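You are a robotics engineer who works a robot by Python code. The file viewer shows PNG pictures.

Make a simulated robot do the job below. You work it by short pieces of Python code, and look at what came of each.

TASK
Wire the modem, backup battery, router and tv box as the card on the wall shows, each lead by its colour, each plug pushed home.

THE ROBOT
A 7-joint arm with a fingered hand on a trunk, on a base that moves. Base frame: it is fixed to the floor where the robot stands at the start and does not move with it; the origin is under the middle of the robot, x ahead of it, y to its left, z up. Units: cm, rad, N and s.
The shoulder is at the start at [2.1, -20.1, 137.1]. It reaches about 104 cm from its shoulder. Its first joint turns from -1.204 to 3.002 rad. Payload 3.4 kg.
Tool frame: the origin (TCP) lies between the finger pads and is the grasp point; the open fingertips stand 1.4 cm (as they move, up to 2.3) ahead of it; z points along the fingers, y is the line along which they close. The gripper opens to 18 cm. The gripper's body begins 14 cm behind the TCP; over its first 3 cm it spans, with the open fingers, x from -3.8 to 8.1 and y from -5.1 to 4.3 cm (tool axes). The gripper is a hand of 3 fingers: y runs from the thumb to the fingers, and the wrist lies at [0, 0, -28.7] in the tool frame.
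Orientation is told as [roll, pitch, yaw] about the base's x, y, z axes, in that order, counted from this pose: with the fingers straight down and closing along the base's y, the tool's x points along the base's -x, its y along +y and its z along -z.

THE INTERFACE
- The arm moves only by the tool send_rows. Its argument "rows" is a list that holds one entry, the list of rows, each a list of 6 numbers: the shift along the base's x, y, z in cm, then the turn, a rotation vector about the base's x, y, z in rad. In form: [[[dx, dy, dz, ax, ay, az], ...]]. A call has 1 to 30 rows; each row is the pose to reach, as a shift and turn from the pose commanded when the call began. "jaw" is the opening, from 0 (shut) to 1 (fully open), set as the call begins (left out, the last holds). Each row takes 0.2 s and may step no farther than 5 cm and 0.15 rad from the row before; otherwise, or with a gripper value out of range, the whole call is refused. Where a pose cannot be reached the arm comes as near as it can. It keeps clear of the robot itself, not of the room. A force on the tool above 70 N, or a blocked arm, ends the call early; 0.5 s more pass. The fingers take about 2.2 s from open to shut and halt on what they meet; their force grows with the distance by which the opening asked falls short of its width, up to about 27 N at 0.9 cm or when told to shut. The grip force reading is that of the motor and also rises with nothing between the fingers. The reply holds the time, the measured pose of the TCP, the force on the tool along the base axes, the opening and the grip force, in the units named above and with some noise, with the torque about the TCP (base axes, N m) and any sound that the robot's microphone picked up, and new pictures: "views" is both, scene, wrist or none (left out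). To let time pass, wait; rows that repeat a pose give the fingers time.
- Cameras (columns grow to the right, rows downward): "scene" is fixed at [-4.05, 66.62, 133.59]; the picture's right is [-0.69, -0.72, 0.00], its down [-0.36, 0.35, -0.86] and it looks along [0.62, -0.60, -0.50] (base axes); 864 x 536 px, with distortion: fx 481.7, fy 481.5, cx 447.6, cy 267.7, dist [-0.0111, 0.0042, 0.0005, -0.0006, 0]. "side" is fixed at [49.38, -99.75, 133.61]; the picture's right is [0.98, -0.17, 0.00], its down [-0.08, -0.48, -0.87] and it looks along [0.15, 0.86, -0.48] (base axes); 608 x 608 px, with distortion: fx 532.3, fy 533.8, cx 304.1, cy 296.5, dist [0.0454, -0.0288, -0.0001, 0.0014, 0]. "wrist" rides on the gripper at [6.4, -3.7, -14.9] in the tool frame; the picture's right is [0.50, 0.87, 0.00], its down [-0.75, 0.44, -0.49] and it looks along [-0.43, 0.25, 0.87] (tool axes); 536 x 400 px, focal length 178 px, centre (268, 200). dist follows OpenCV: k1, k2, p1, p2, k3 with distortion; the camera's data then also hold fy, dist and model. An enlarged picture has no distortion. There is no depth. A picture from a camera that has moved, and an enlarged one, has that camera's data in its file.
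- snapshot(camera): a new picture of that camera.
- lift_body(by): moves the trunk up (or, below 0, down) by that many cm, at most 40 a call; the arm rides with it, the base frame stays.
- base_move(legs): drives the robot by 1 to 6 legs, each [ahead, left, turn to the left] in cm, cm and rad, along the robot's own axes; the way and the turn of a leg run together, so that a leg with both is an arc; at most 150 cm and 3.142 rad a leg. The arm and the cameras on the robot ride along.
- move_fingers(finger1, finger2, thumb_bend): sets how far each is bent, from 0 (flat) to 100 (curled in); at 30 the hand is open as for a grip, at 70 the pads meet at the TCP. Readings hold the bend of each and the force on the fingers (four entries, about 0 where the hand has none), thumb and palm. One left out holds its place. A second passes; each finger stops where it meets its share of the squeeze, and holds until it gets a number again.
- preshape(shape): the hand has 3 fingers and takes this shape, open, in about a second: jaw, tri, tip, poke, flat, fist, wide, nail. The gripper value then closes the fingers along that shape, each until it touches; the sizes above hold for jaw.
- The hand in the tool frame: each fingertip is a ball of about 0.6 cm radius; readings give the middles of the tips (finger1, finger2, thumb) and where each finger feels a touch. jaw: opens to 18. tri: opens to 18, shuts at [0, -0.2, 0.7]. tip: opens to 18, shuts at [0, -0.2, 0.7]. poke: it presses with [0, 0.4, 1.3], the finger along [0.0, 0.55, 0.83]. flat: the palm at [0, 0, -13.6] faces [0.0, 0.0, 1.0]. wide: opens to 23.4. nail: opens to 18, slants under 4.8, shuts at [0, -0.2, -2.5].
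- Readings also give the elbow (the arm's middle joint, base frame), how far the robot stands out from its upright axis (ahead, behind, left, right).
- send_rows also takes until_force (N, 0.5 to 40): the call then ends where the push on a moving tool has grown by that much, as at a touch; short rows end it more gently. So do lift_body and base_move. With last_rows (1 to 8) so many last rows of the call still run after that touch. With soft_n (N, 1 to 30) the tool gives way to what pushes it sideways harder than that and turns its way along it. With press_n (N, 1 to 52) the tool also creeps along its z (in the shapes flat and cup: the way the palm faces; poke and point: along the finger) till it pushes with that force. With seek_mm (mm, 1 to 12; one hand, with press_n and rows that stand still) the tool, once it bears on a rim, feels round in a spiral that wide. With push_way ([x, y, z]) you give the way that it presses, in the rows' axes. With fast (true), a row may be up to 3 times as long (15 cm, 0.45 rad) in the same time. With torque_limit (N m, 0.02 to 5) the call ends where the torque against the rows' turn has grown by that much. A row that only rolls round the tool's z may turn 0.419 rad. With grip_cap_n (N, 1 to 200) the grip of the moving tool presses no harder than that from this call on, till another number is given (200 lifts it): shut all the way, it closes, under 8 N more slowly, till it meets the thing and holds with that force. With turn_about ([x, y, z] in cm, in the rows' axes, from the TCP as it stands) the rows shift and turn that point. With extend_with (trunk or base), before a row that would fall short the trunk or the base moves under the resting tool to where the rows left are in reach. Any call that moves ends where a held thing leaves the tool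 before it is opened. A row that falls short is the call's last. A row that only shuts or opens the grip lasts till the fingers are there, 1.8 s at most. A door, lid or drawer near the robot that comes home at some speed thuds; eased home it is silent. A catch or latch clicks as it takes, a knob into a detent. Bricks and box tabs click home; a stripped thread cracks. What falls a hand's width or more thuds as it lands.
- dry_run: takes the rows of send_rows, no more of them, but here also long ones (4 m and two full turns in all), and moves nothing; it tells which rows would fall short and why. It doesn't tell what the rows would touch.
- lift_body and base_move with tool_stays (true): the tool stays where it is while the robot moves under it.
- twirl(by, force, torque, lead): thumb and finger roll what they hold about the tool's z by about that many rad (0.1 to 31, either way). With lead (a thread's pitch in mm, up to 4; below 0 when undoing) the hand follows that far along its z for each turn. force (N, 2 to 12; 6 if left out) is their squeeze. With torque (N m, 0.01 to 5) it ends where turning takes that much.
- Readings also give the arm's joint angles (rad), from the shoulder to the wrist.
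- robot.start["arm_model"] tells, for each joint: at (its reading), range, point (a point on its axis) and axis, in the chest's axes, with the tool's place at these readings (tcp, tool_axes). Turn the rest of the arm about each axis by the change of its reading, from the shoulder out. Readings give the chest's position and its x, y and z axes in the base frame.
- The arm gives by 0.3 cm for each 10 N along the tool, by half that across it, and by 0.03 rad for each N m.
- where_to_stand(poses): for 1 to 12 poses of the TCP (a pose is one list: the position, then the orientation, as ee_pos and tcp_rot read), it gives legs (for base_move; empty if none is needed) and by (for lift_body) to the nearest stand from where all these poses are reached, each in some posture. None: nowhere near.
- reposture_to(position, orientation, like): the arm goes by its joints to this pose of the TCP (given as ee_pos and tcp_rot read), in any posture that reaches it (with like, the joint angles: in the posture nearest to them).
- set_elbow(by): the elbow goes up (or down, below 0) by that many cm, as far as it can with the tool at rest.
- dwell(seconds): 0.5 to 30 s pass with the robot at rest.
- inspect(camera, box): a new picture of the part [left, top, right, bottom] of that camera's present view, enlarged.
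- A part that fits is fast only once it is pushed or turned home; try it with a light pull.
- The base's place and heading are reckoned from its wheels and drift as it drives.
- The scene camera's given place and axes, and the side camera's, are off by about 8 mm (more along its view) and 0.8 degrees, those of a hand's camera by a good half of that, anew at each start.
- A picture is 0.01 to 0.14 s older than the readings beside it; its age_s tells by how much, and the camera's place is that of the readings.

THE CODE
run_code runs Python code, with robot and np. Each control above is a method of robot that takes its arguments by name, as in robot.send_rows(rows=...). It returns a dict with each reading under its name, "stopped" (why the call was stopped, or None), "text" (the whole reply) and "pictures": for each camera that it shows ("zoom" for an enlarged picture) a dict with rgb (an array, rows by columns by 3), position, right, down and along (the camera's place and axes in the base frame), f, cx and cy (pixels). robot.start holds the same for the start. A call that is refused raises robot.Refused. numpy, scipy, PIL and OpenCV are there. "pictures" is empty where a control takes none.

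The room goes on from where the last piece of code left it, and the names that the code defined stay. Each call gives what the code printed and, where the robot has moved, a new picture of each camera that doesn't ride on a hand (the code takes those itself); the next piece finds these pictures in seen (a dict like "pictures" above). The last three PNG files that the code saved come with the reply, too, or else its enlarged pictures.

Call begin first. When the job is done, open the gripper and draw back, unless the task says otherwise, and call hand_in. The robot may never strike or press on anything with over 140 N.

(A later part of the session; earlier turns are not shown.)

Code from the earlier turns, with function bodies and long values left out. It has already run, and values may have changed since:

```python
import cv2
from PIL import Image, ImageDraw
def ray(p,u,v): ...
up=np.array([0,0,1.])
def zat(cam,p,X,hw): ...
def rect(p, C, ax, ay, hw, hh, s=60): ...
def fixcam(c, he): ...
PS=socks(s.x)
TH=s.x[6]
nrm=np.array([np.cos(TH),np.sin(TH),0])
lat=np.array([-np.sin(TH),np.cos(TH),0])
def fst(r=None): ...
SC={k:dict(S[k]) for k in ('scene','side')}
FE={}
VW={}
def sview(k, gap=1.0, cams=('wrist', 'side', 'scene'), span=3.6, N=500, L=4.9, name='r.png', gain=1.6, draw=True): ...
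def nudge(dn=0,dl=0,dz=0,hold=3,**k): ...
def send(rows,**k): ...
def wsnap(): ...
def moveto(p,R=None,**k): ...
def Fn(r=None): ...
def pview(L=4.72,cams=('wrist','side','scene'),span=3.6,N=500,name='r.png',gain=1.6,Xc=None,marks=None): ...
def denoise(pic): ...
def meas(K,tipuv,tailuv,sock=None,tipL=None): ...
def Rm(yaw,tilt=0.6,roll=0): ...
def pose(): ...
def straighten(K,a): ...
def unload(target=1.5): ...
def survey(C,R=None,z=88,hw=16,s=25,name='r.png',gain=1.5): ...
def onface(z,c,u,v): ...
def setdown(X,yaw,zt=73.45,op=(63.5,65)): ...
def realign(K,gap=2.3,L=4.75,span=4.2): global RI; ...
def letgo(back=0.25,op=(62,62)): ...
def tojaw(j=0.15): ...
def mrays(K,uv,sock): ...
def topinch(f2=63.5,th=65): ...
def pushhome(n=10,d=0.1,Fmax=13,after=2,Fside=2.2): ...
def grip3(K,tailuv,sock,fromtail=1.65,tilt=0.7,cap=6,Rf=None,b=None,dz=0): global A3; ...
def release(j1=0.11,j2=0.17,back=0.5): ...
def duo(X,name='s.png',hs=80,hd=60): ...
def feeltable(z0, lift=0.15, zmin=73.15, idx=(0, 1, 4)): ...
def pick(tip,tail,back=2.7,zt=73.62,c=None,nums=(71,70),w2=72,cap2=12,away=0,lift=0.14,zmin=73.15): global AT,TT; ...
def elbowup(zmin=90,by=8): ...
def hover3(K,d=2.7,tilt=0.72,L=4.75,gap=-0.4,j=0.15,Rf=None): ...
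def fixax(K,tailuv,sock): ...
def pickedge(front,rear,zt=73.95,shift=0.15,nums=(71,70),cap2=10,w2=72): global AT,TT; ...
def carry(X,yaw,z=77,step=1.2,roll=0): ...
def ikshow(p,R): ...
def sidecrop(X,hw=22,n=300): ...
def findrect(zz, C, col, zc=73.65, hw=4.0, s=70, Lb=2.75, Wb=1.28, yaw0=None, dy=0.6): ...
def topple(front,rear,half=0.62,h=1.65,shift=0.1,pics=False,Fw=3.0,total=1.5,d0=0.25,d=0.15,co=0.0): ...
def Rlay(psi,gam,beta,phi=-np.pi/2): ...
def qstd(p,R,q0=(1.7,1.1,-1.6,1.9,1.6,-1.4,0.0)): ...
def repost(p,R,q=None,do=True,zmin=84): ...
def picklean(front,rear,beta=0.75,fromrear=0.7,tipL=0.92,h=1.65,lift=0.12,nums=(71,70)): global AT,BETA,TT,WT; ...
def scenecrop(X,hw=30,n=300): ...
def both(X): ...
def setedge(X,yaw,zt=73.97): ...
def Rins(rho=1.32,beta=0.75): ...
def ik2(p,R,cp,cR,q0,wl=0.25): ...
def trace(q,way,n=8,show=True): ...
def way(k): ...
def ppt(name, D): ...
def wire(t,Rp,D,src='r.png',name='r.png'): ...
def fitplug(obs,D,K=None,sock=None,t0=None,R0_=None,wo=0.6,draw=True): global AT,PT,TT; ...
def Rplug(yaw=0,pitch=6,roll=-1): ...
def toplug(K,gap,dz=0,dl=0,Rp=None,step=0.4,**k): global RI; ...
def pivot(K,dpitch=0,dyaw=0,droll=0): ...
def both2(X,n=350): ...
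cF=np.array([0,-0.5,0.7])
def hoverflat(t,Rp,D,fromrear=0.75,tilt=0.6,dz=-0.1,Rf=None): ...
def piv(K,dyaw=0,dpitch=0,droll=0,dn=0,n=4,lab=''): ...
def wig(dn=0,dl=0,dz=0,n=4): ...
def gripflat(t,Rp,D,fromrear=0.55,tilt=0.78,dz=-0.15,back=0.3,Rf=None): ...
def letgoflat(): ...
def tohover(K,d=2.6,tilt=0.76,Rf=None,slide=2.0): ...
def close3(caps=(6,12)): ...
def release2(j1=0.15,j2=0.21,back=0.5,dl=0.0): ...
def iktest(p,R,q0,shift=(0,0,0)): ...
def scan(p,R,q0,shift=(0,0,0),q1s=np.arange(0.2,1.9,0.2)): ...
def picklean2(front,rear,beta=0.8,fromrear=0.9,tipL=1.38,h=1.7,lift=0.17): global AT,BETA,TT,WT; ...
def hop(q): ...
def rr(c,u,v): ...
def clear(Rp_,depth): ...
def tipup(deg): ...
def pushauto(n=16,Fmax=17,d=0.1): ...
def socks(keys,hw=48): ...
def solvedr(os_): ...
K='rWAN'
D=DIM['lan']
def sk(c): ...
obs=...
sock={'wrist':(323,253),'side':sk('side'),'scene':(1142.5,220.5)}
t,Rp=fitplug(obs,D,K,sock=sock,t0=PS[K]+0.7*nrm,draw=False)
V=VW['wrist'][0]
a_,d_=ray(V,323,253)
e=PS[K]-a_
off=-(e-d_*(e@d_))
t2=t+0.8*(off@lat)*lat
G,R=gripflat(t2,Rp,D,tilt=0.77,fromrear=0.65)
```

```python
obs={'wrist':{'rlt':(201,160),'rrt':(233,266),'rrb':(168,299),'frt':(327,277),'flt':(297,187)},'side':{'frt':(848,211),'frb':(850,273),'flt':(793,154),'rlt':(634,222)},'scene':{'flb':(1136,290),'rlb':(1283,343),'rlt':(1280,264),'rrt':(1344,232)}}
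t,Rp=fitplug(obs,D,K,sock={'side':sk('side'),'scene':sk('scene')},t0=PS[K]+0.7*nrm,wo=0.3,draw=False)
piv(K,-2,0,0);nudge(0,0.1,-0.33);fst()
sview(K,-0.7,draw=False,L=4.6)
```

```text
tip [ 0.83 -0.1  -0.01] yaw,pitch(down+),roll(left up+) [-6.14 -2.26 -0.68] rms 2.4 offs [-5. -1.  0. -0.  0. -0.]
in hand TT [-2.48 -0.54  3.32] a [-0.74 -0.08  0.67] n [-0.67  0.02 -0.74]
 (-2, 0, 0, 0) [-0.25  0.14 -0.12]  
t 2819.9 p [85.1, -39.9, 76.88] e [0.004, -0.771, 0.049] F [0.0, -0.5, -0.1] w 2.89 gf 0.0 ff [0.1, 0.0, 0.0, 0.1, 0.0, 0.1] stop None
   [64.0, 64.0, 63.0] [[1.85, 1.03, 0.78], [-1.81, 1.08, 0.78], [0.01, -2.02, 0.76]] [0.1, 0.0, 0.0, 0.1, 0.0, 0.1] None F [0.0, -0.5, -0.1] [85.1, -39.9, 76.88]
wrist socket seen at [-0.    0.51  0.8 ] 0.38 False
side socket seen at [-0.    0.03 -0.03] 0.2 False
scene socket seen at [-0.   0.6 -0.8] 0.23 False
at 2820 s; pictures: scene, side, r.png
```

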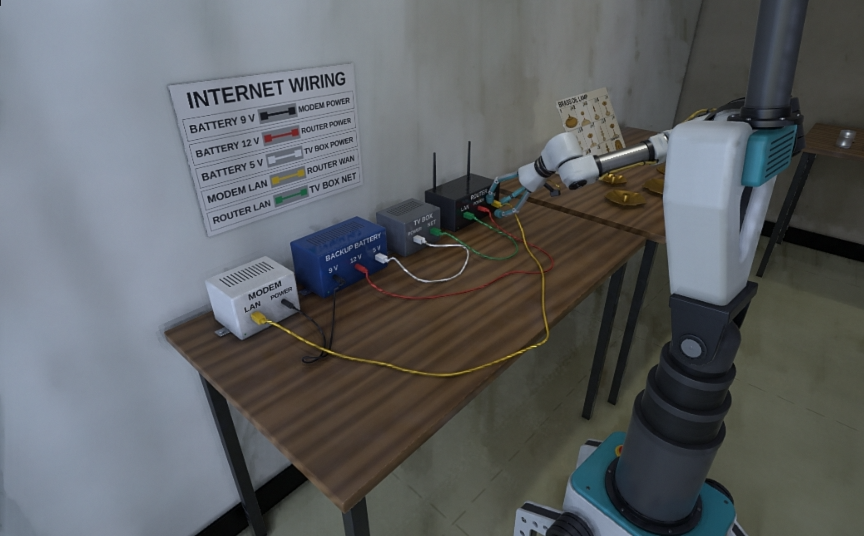

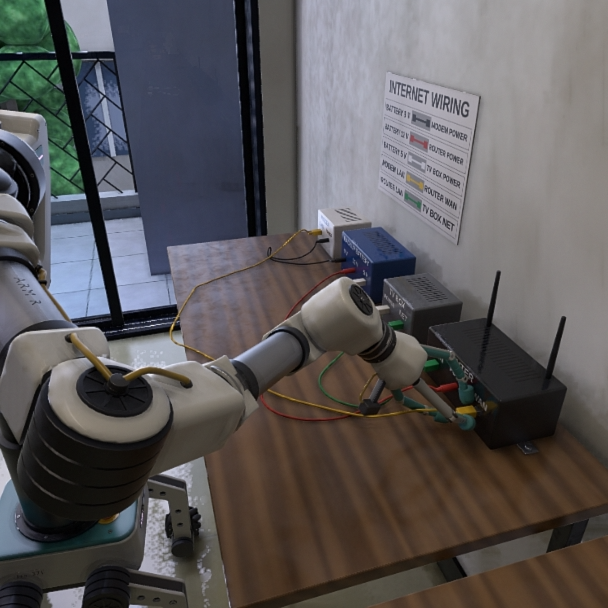

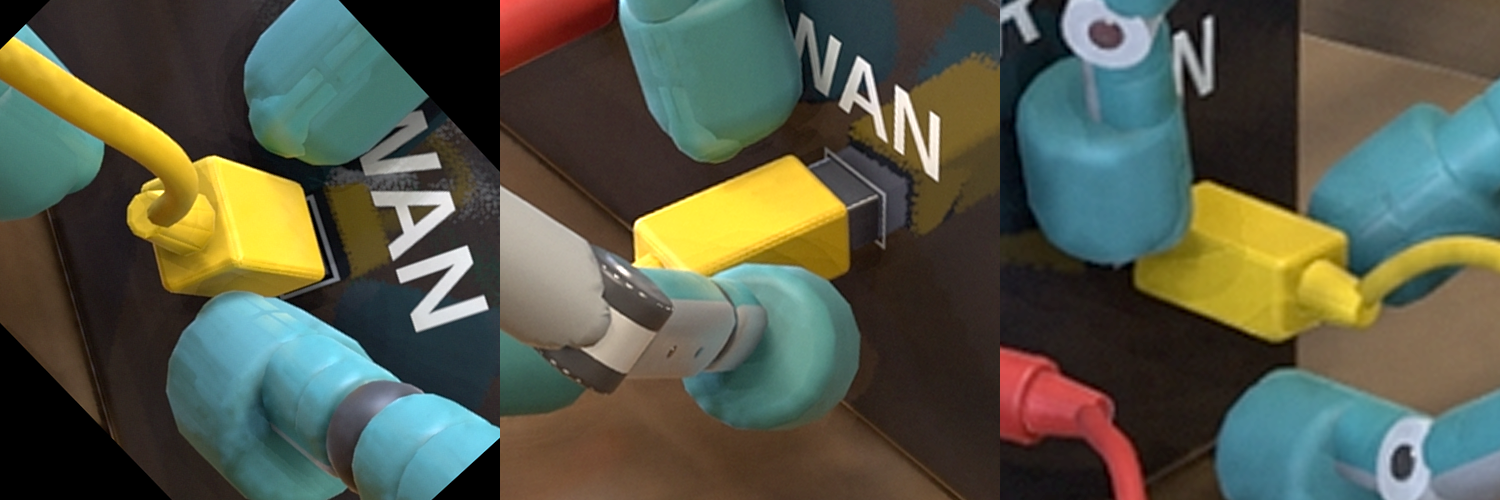

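```python
close3((6,12,16))
sview(K,-0.7,draw=False,L=4.6)
```

```text
[67.0, 67.0, 66.0] [[1.13, 0.68, 0.71], [-1.1, 0.76, 0.66], [-0.01, -1.56, 0.69]] [3.2, 3.5, 0.1, 0.0, 5.6, 0.0] [[0.88, 0.34, 0.75], [-1.12, 0.28, 0.77], [-0.03, -1.33, 0.76]] F [-0.7, -0.6, 0.7] [85.07, -39.93, 76.85]
[-0.8  -0.16 -0.05]
   [68.0, 68.0, 66.0] [[0.95, 0.52, 0.59], [-1.01, 0.71, 0.72], [-0.01, -1.56, 0.69]] [10.2, 9.8, 0.0, 0.0, 14.6, 0.1] [[0.75, 0.39, 0.86], [-0.99, 0.33, 0.63], [-0.02, -1.34, 0.71]] F [-0.9, 1.1, 0.1] [85.05, -39.9, 76.84]
[-1.59  1.11 -0.07]
(0, 0.06653226854310255, -0.004200000000000001) [-1.77  1.26  0.12] [9.9, 9.9, 14.5]  
   [68.0, 68.0, 65.0] [[0.95, 0.52, 0.59], [-1.0, 0.56, 0.74], [-0.01, -1.56, 0.69]] [11.8, 13.5, 0.0, 0.0, 19.0, 0.1] [[0.71, 0.37, 0.76], [-0.98, 0.24, 0.73], [0.02, -1.26, 0.64]] F [-1.3, 1.8, -0.1] [84.98, -40.05, 76.86]
[-1.82  1.7  -0.29]
(0, 0.10182104840895935, -0.0174) [-1.57  0.49 -0.05] [11.0, 13.3, 20.0]  
wrist socket seen at [-0.    0.26  0.8 ] 0.4 False
side socket seen at [-0.    0.03 -0.03] 0.2 False
scene socket seen at [-0.   -0.36  0.8 ] 0.19 False
at 2829 s; pictures: scene, side, r.png
```

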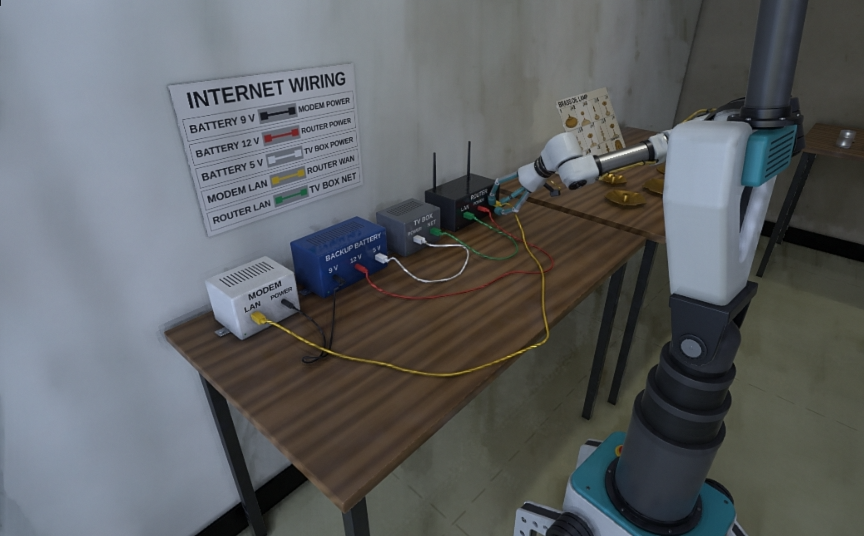

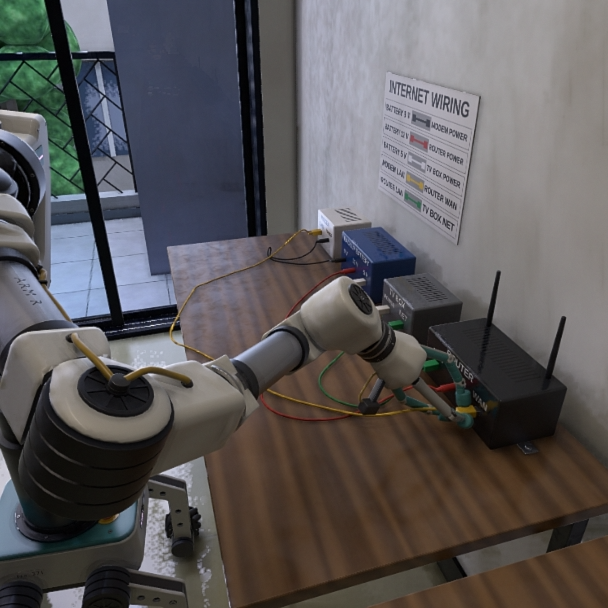

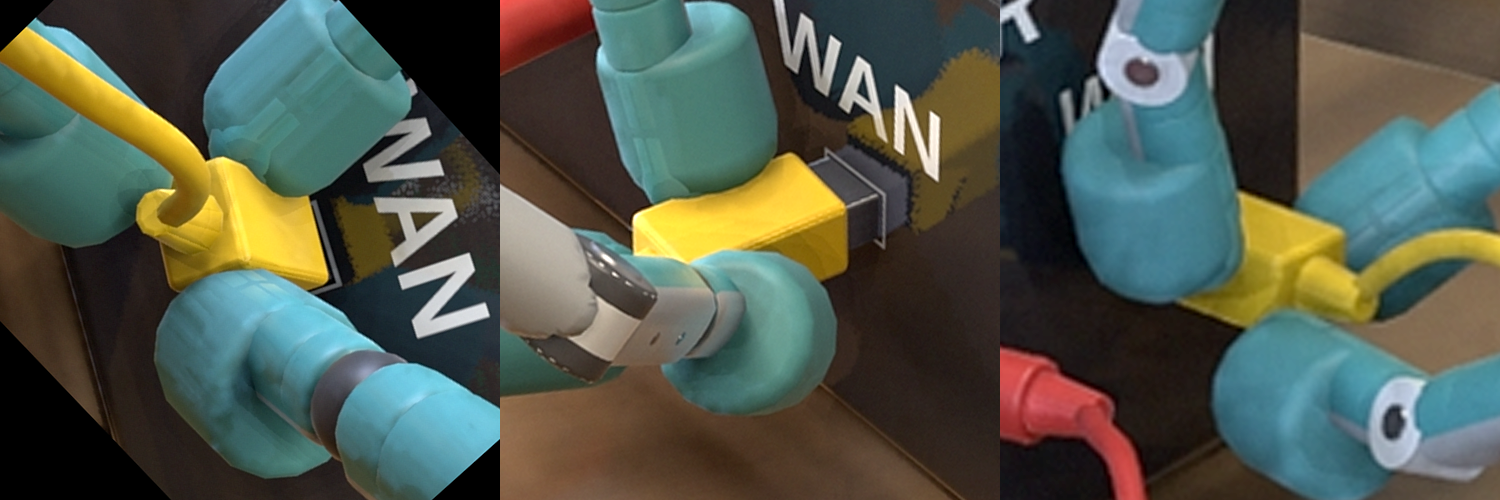

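```python
piv(K,3,0.5,0);piv(K,3,0.5,0)
sview(K,-0.7,draw=False,L=4.6,name='r0.png')
s=pushhome(12,Fmax=12.5,Fside=3.8,after=1)
sview(K,-1.2,draw=False,L=4.6)
```

```text
(3, 0.5, 0, 0) [-2.17  0.14 -0.05]  
 (3, 0.5, 0, 0) [-2.73  0.03 -0.09]  
wrist socket seen at [ 0.  -0.6  0.8] 0.4 False
side socket seen at [-0.    0.03 -0.03] 0.21 False
scene socket seen at [ 0.   -0.6   0.41] 0.19 False
0.1 F [-4.18  0.16 -0.04] [[-0.34, 0.89, 0.47], [0.03, -1.4, 0.62]] [14.3, 11.1, 16.5]  
0.2 F [-5.43  0.11  0.25] [[-0.22, 0.86, 0.48], [0.03, -1.4, 0.62]] [15.0, 11.0, 16.8]  
0.3 F [-6.32 -0.22 -0.51] [[-0.22, 0.86, 0.48], [0.03, -1.4, 0.62]] [15.1, 11.0, 16.9]  
0.4 F [-9.09 -0.25  0.05] [[-0.22, 0.86, 0.48], [0.03, -1.4, 0.62]] [16.7, 11.2, 17.5]  
0.5 F [-9.96  0.52 -0.14] [[-0.22, 0.86, 0.48], [0.03, -1.4, 0.62]] [17.4, 11.2, 17.3]  
0.6 F [-11.56   0.33   0.  ] [[-0.22, 0.86, 0.48], [0.03, -1.4, 0.62]] [18.0, 11.1, 17.6]  
0.7 F [-12.59  -0.24  -0.06] [[-0.11, 0.91, 0.52], [0.03, -1.4, 0.62]] [18.7, 11.0, 17.6]  
wrist socket seen at [ 0.  -0.6  0.8] 0.21 False
side socket seen at [ 0.    0.03 -0.03] 0.15 False
scene socket seen at [ 0.  -0.6  0.3] 0.22 False
at 2838 s; pictures: scene, side, r0.png, r.png
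```

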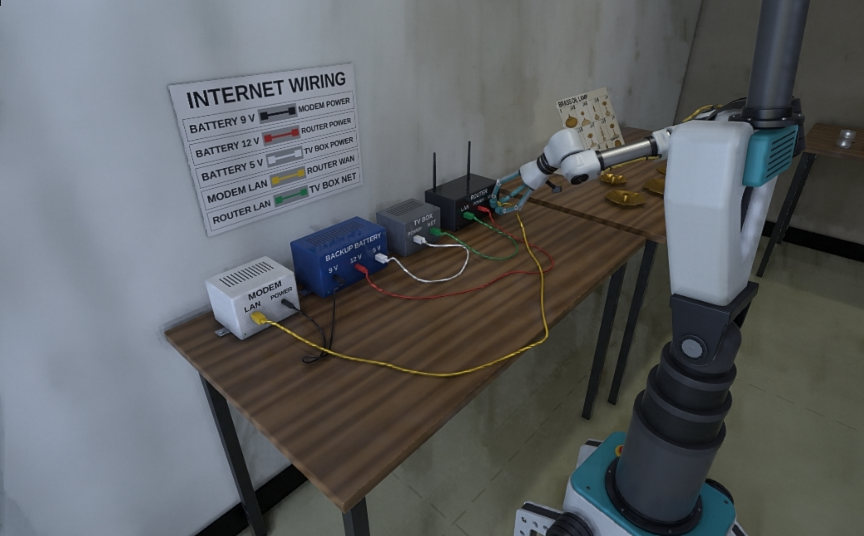

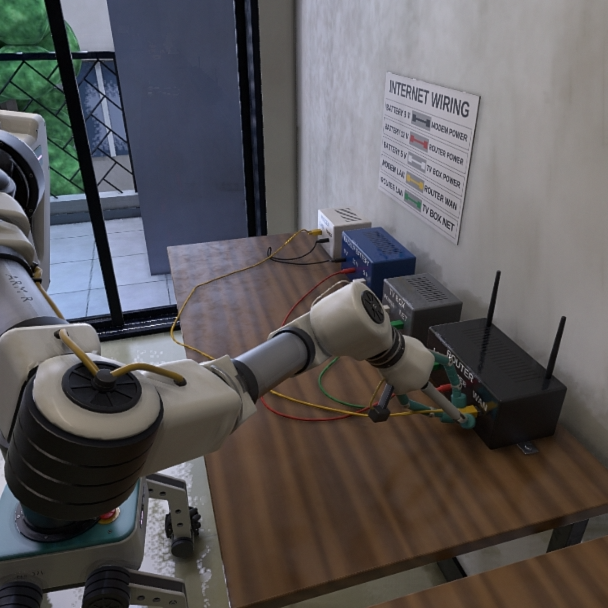

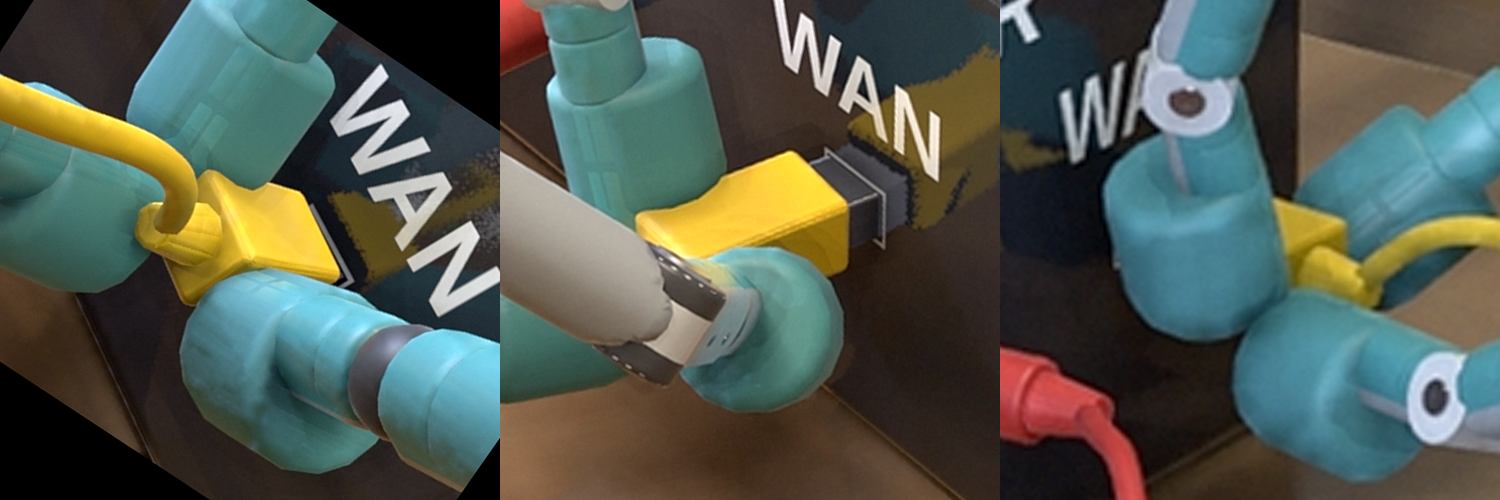

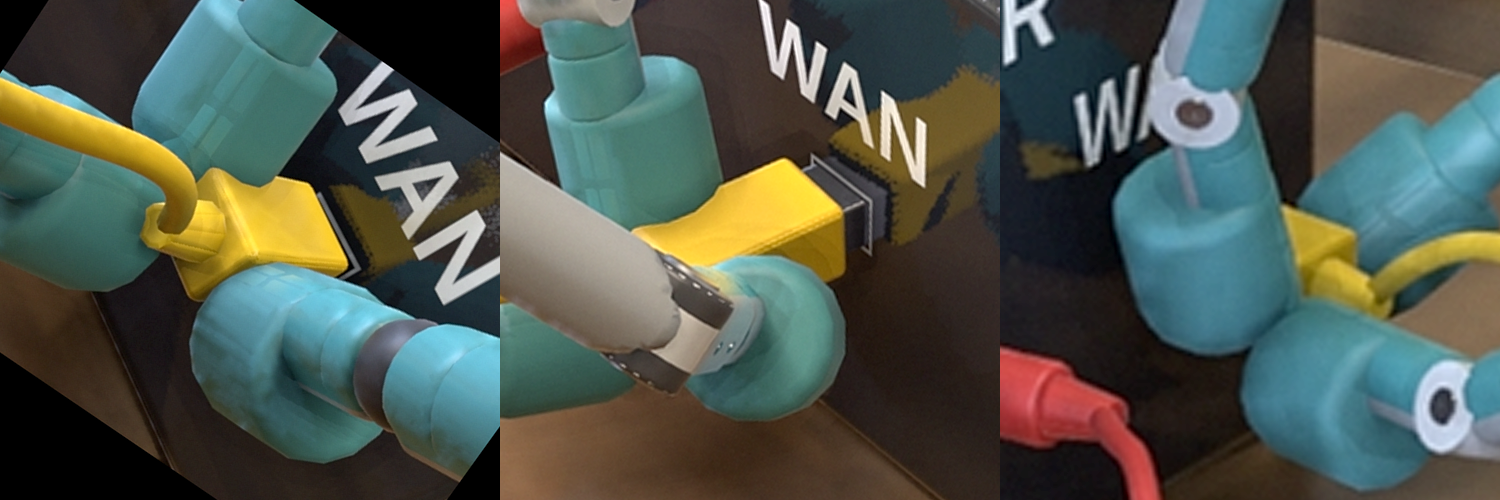

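```python
obs={'wrist':{'rlt':(214,167),'flt':(307,181),'frt':(347,274),'rrt':(258,260),'rrb':(197,301)},'side':{'flt':(783,158),'frt':(844,214),'frb':(845,277),'rlt':(635,230)},'scene':{'rrt':(1355,232)}}
t,Rp=fitplug(obs,D,K,sock={'side':sk('side'),'scene':sk('scene')},t0=PS[K]+0.9*nrm,wo=0.3);fst()
```

```text
tip [ 1.03  0.05 -0.16] yaw,pitch(down+),roll(left up+) [-3.41 -0.18  0.31] rms 3.2 offs [19. -2. -0.  0.  0.  0.]
in hand TT [-2.32 -0.7   2.73] a [-0.73 -0.1   0.67] n [-0.68 -0.   -0.74]
   [69.0, 71.0, 66.0] [[0.81, 0.44, 0.47], [-0.11, 0.91, 0.52], [0.03, -1.4, 0.62]] [18.7, 11.1, 0.1, 0.0, 17.6, 0.1] [[0.66, 0.39, 0.77], [-0.12, 0.45, 0.43], [0.03, -1.17, 0.69]] F [-13.6, -0.7, 0.9] [85.12, -40.31, 76.83]
at 2838 s; pictures: w.png
```

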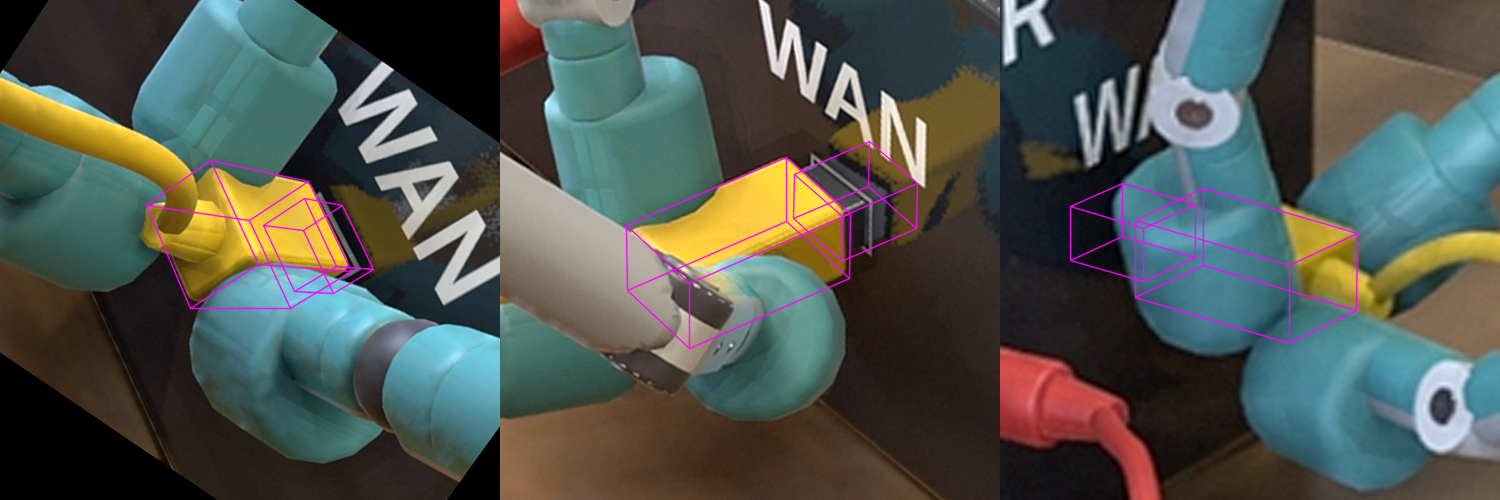

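```python
done=False
for d in [(0,-0.1,0),(0,-0.1,0),(0,-0.08,0)]:
    if wig(*d): done=True;break
if not done: s=pushhome(6,Fmax=15,Fside=4.5,after=0)
fst();sview(K,-1.2,draw=False,L=4.6)
```

```text
(0, -0.1, 0) [-12.02   0.92   0.34] [18.6, 11.1, 17.2]  
(0, -0.1, 0) [-12.39   0.49  -0.11] [18.6, 11.3, 17.2]  
(0, -0.08, 0) [-11.75   1.98  -0.32] [18.8, 11.3, 16.1]  
0.1 F [-10.25   0.77  -0.29] [[-0.11, 0.91, 0.52], [0.03, -1.4, 0.62]] [18.3, 10.9, 16.2]  
0.2 F [-8.99  1.05 -0.05] [[-0.11, 0.91, 0.52], [0.03, -1.4, 0.62]] [18.0, 11.0, 16.0]  ['heard: snap']
   [69.0, 71.0, 66.0] [[0.94, 0.46, 0.5], [-0.11, 0.91, 0.52], [0.03, -1.4, 0.62]] [18.0, 11.0, 0.0, 0.1, 16.0, 0.1] [[0.6, 0.36, 0.67], [-0.14, 0.53, 0.43], [-0.04, -1.06, 0.73]] F [-8.4, 0.6, 0.7] [85.51, -40.26, 76.92]
wrist socket seen at [-0.   0.6  0.8] 0.39 False
side socket seen at [0.   0.25 0.8 ] 0.13 False
scene socket seen at [ 0.   -0.6   0.54] 0.31 False
at 2842 s; pictures: scene, side, r.png
```

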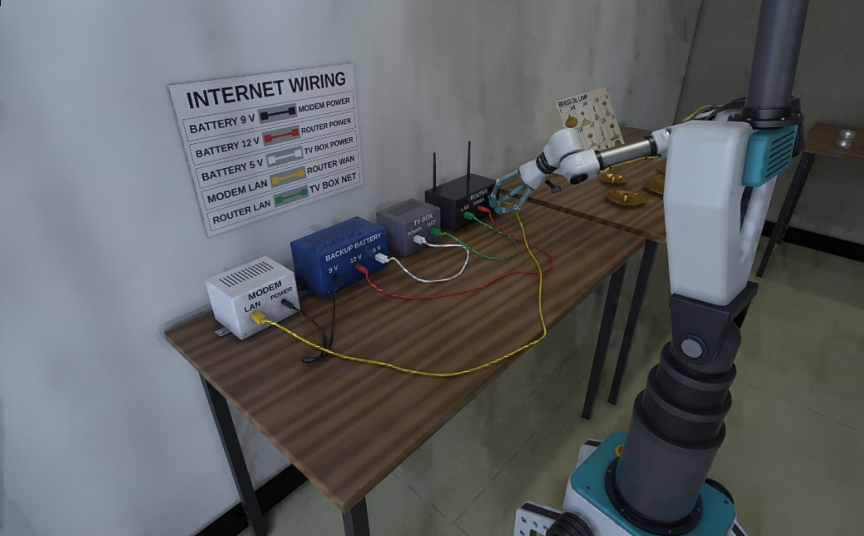

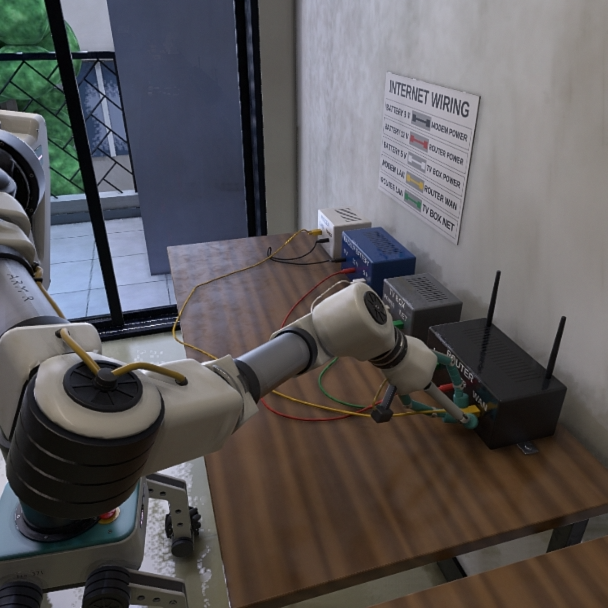

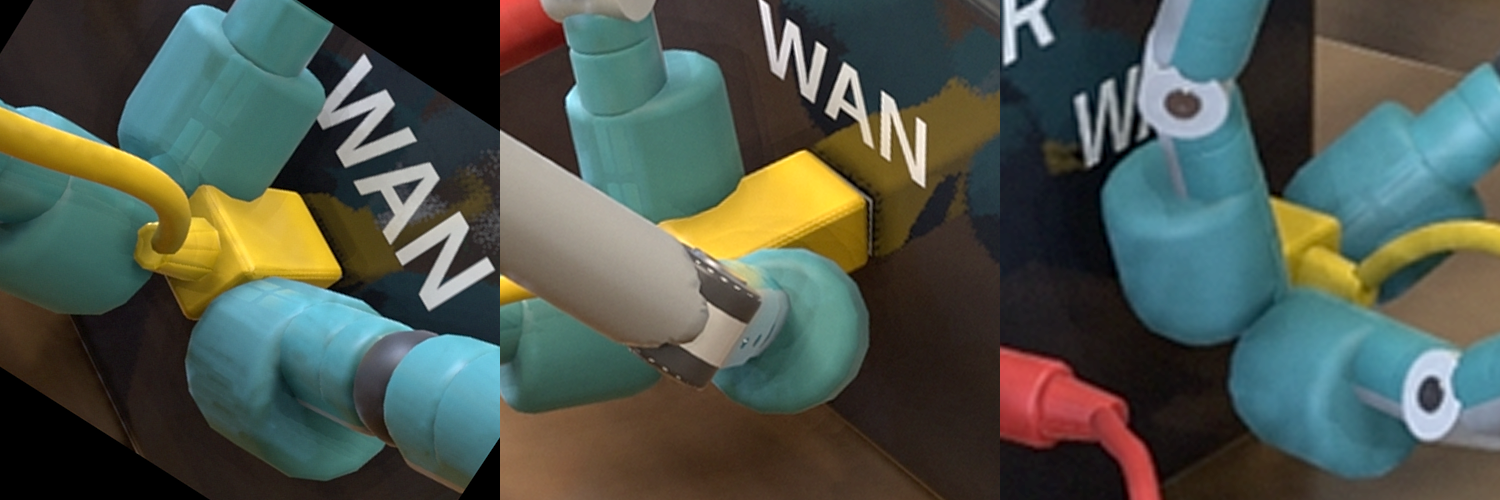

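```python
pushhome(4,Fmax=11.8,Fside=4)
sview(K,-1.2,draw=False,L=4.6,name='r0.png')
unload(-0.5)
send([[0]*6]*4,jaw=0.16);fst()
moveto(pose()[0]-0.4*nrm,None,step=0.25)
send([[0]*6]*3,jaw=0.22);fst()
sview(K,-1.2,draw=False,L=6,span=5.5)
```

```text
0.1 F [-9.49  1.63  0.12] [[-0.11, 0.91, 0.52], [0.03, -1.4, 0.62]] [18.5, 11.0, 15.9]  
0.2 F [-10.81   1.4    0.28] [[-0.03, 0.91, 0.45], [0.03, -1.4, 0.62]] [19.4, 10.9, 16.4]  
0.3 F [-13.83   1.27   0.34] [[0.02, 0.93, 0.39], [0.03, -1.4, 0.62]] [20.9, 10.8, 16.8]  
wrist socket seen at [-0.   0.6  0.8] 0.32 False
side socket seen at [0.   0.24 0.8 ] 0.12 False
scene socket seen at [ 0.   -0.6   0.52] 0.26 False
backed 0.8 [ 1.3  -0.02 -0.05] None
   [63.0, 63.0, 63.0] [[1.93, 1.02, 0.7], [-1.81, 1.06, 0.69], [-0.04, -2.16, 0.73]] [0.0, 0.1, 0.0, 0.0, 0.1, 0.0] None F [0.2, 0.2, -0.3] [85.26, -40.28, 77.03]
t 2853.5 p [84.95, -40.49, 77.04] e [0.002, -0.757, 0.151] F [-0.1, -0.4, 0.8] w 3.02 gf 0.2 ff [0.0, 0.1, 0.0, 0.0, 0.0, 0.0] stop None
   [61.0, 61.0, 61.0] [[2.27, 1.29, 0.69], [-2.3, 1.29, 0.67], [0.0, -2.63, 0.72]] [0.0, 0.0, 0.1, 0.0, 0.0, 0.0] None F [0.0, 0.4, -0.6] [84.95, -40.5, 77.04]
wrist socket seen at [0.   0.08 0.8 ] 0.28 False
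side socket seen at [-0.    0.25  0.8 ] 0.1 False
scene socket seen at [-0.   0.6 -0.2] 0.17 False
at 2855 s; pictures: scene, side, r0.png, r.png
```

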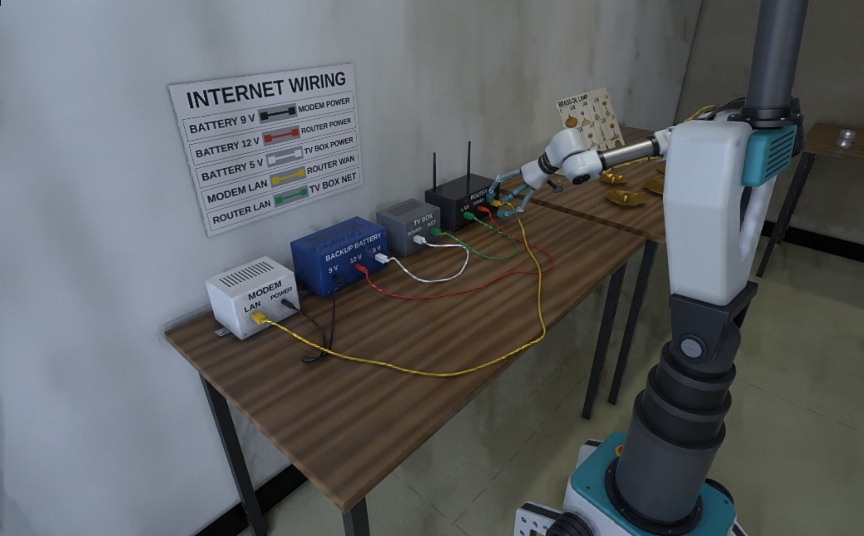

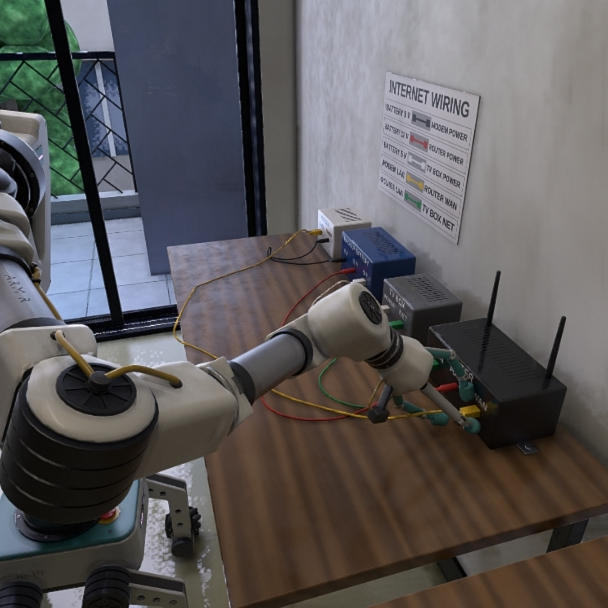

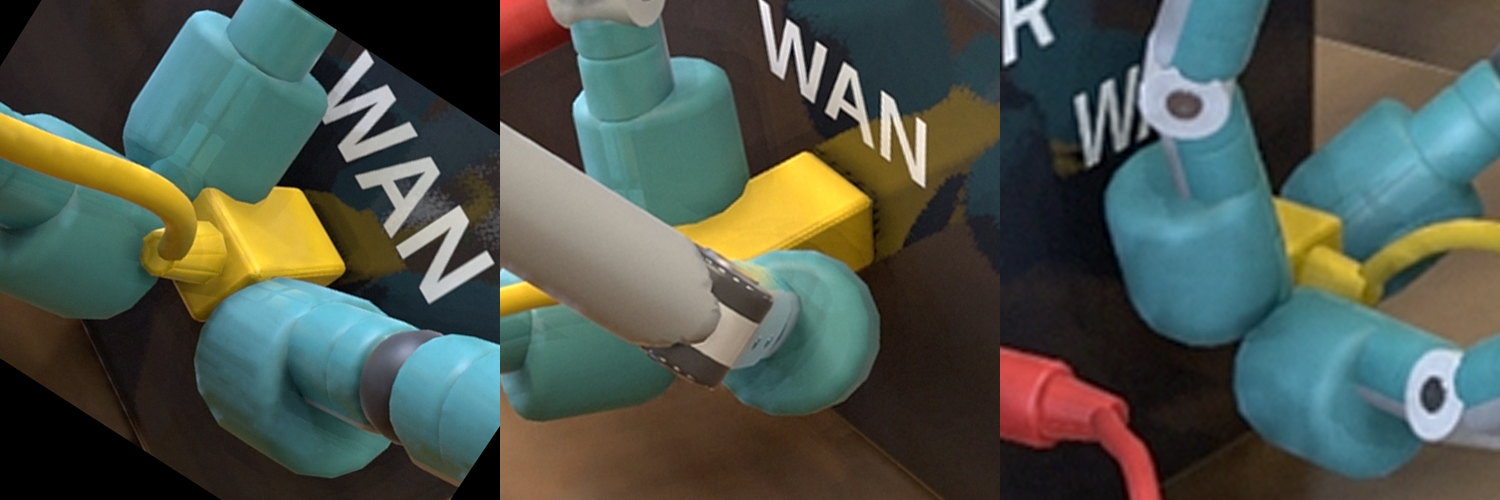

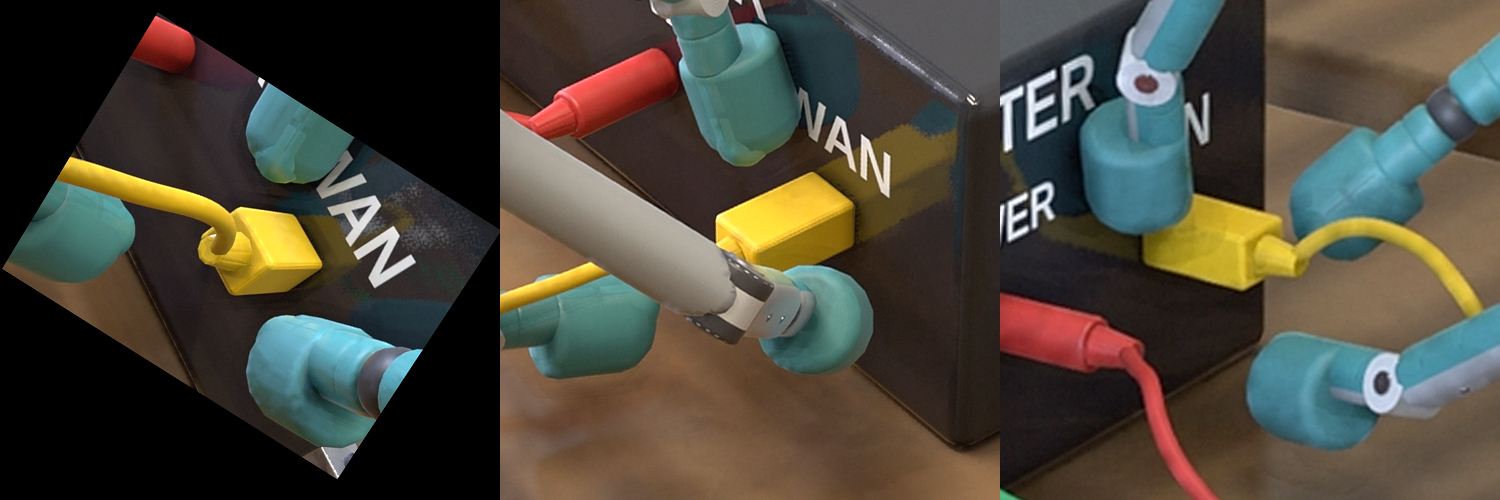

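```python
moveto(pose()[0]+0.25*lat,None,step=0.25)
moveto(pose()[0]+[0,0,4.5]-0.3*nrm,None,step=0.6);fst();moveto(pose()[0]+[0,0,4]-3*nrm,None,step=1.5);fst()
sview(K,-1.3,draw=False,L=4.6)
```

```text
t 2855.6 p [84.9, -40.16, 76.89] e [0.002, -0.757, 0.151] F [0.5, 0.1, 1.3] w 4.01 gf 0.1 ff [0.1, 0.0, 0.0, 0.1, 0.0, 0.1] stop None
t 2857.6 p [84.57, -40.26, 81.35] e [0.002, -0.757, 0.151] F [1.0, 0.2, -0.2] w 4.01 gf 0.0 ff [0.0, 0.0, 0.0, 0.0, 0.1, 0.1] stop None
   [61.0, 61.0, 61.0] [[2.27, 1.29, 0.69], [-2.3, 1.29, 0.67], [0.0, -2.63, 0.72]] [0.0, 0.0, 0.0, 0.0, 0.1, 0.1] None F [1.0, 0.2, -0.2] [84.57, -40.26, 81.35]
t 2859.1 p [81.74, -40.48, 85.49] e [0.002, -0.757, 0.151] F [0.1, -0.6, -0.3] w 3.97 gf 0.1 ff [0.0, 0.0, 0.0, 0.1, 0.0, 0.0] stop None
   [61.0, 61.0, 61.0] [[2.27, 1.29, 0.69], [-2.3, 1.29, 0.67], [0.0, -2.63, 0.72]] [0.0, 0.0, 0.0, 0.1, 0.0, 0.0] None F [0.1, -0.6, -0.3] [81.74, -40.48, 85.49]
wrist socket seen at [0.   0.05 0.8 ] 0.17 False
side socket seen at [ 0.   -0.6  -0.07] 0.1 False
scene socket seen at [-0.   -0.15 -0.02] 0.17 False
at 2860 s; pictures: scene, side, r.png
```

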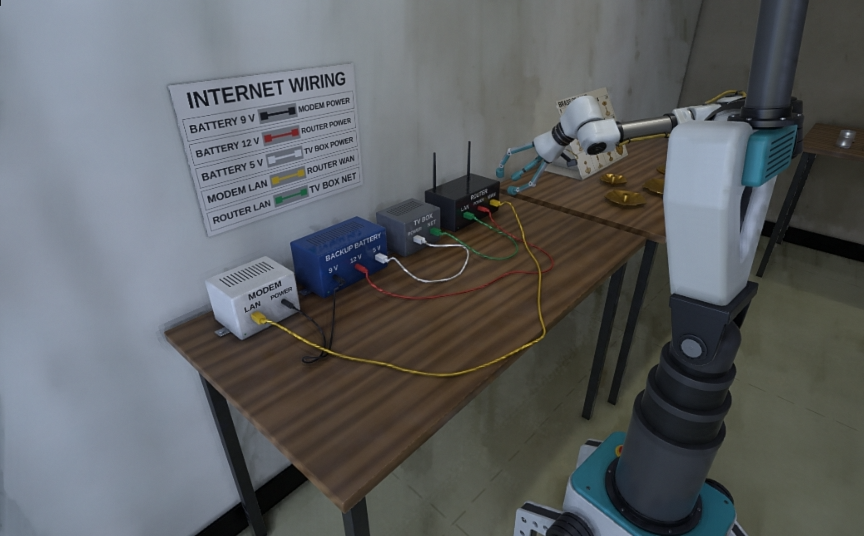

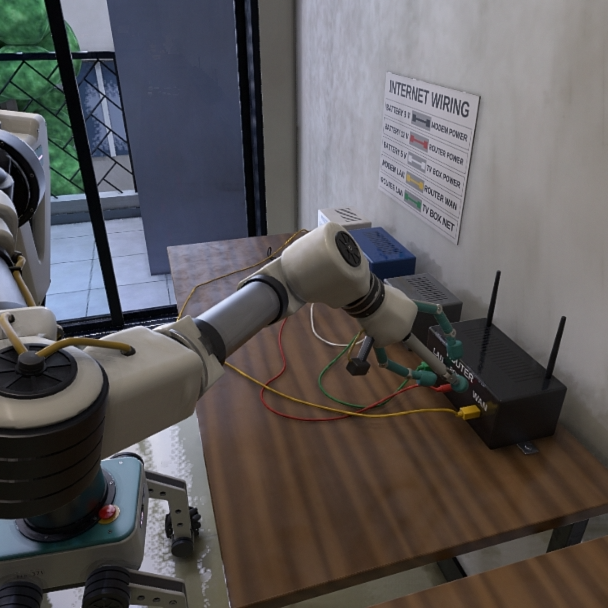

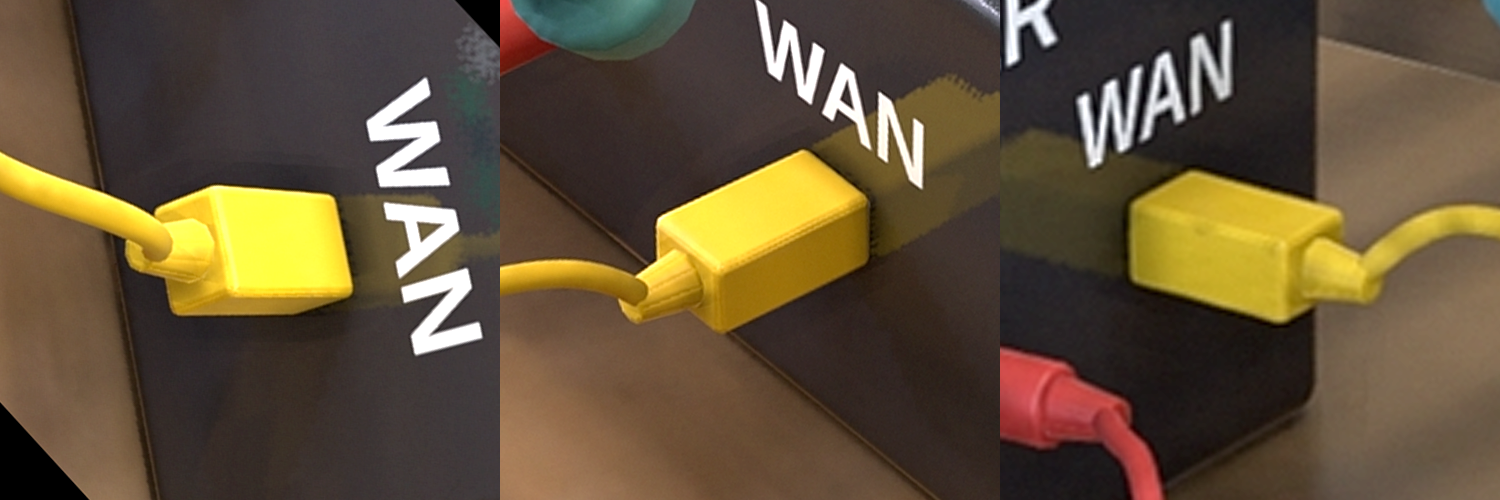

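```python
moveto([72,-44,98],Rm(TH,0.3),step=2,astep=0.1)
moveto([66,-52,103],Rm(TH,0.1),step=2,astep=0.1)
send([[0]*6]*4,jaw=1.0,grip_cap_n=200);fst()
def cview(k,c,span=4.2,N=300):
    Xc=PS[k]-1.5*nrm+[0,0,0.8];z=zat(c,SC[c],Xc,72 if c=='scene' else 50);cc=fixcam(z,FE[c])
    al=Xc-cc['position'];al/=np.linalg.norm(al);ri=np.cross(al,up);ri/=np.linalg.norm(ri);dn=np.cross(al,ri)
    im=rect(cc,Xc,ri,-dn,span,span,N/2/span+1e-6)[:N,:N];im=np.ascontiguousarray(np.clip(255*(im/255.*1.7)**0.8,0,255).astype(np.uint8))
    cv2.putText(im,k,(5,N-8),0,0.6,(0,255,255),2);return im
ks=list(PS)
for c in ('scene','side'):
    ims=[cview(k,c) for k in ks];Image.fromarray(np.vstack([np.hstack(ims[:5]),np.hstack(ims[5:])])).save(c+'_all.png')
z1=robot.inspect(camera='scene',box=[160,55,370,245])['pictures']['zoom']['rgb'];Image.fromarray(z1).save('card.png')
```

```text
t 2861.9 p [71.89, -44.41, 98.11] e [0.002, -0.294, 0.118] F [-0.5, 0.5, 0.1] w 3.97 gf 0.1 ff [0.0, 0.0, 0.0, 0.1, 0.0, 0.0] stop None
t 2863.7 p [65.63, -52.61, 103.17] e [-0.002, -0.103, 0.102] F [-0.3, 0.8, -0.2] w 3.97 gf 0.1 ff [0.0, 0.0, 0.1, 0.0, 0.0, 0.0] stop None
   [30.0, 30.0, 30.0] [[8.46, 4.83, 0.82], [-8.39, 4.76, 0.83], [0.0, -9.62, 0.73]] [0.0, 0.0, 0.0, 0.0, 0.0, 0.0] None F [0.5, 0.5, 0.3] [65.63, -52.61, 103.19]
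at 2866 s; pictures: scene, side, scene_all.png, side_all.png, card.png
```

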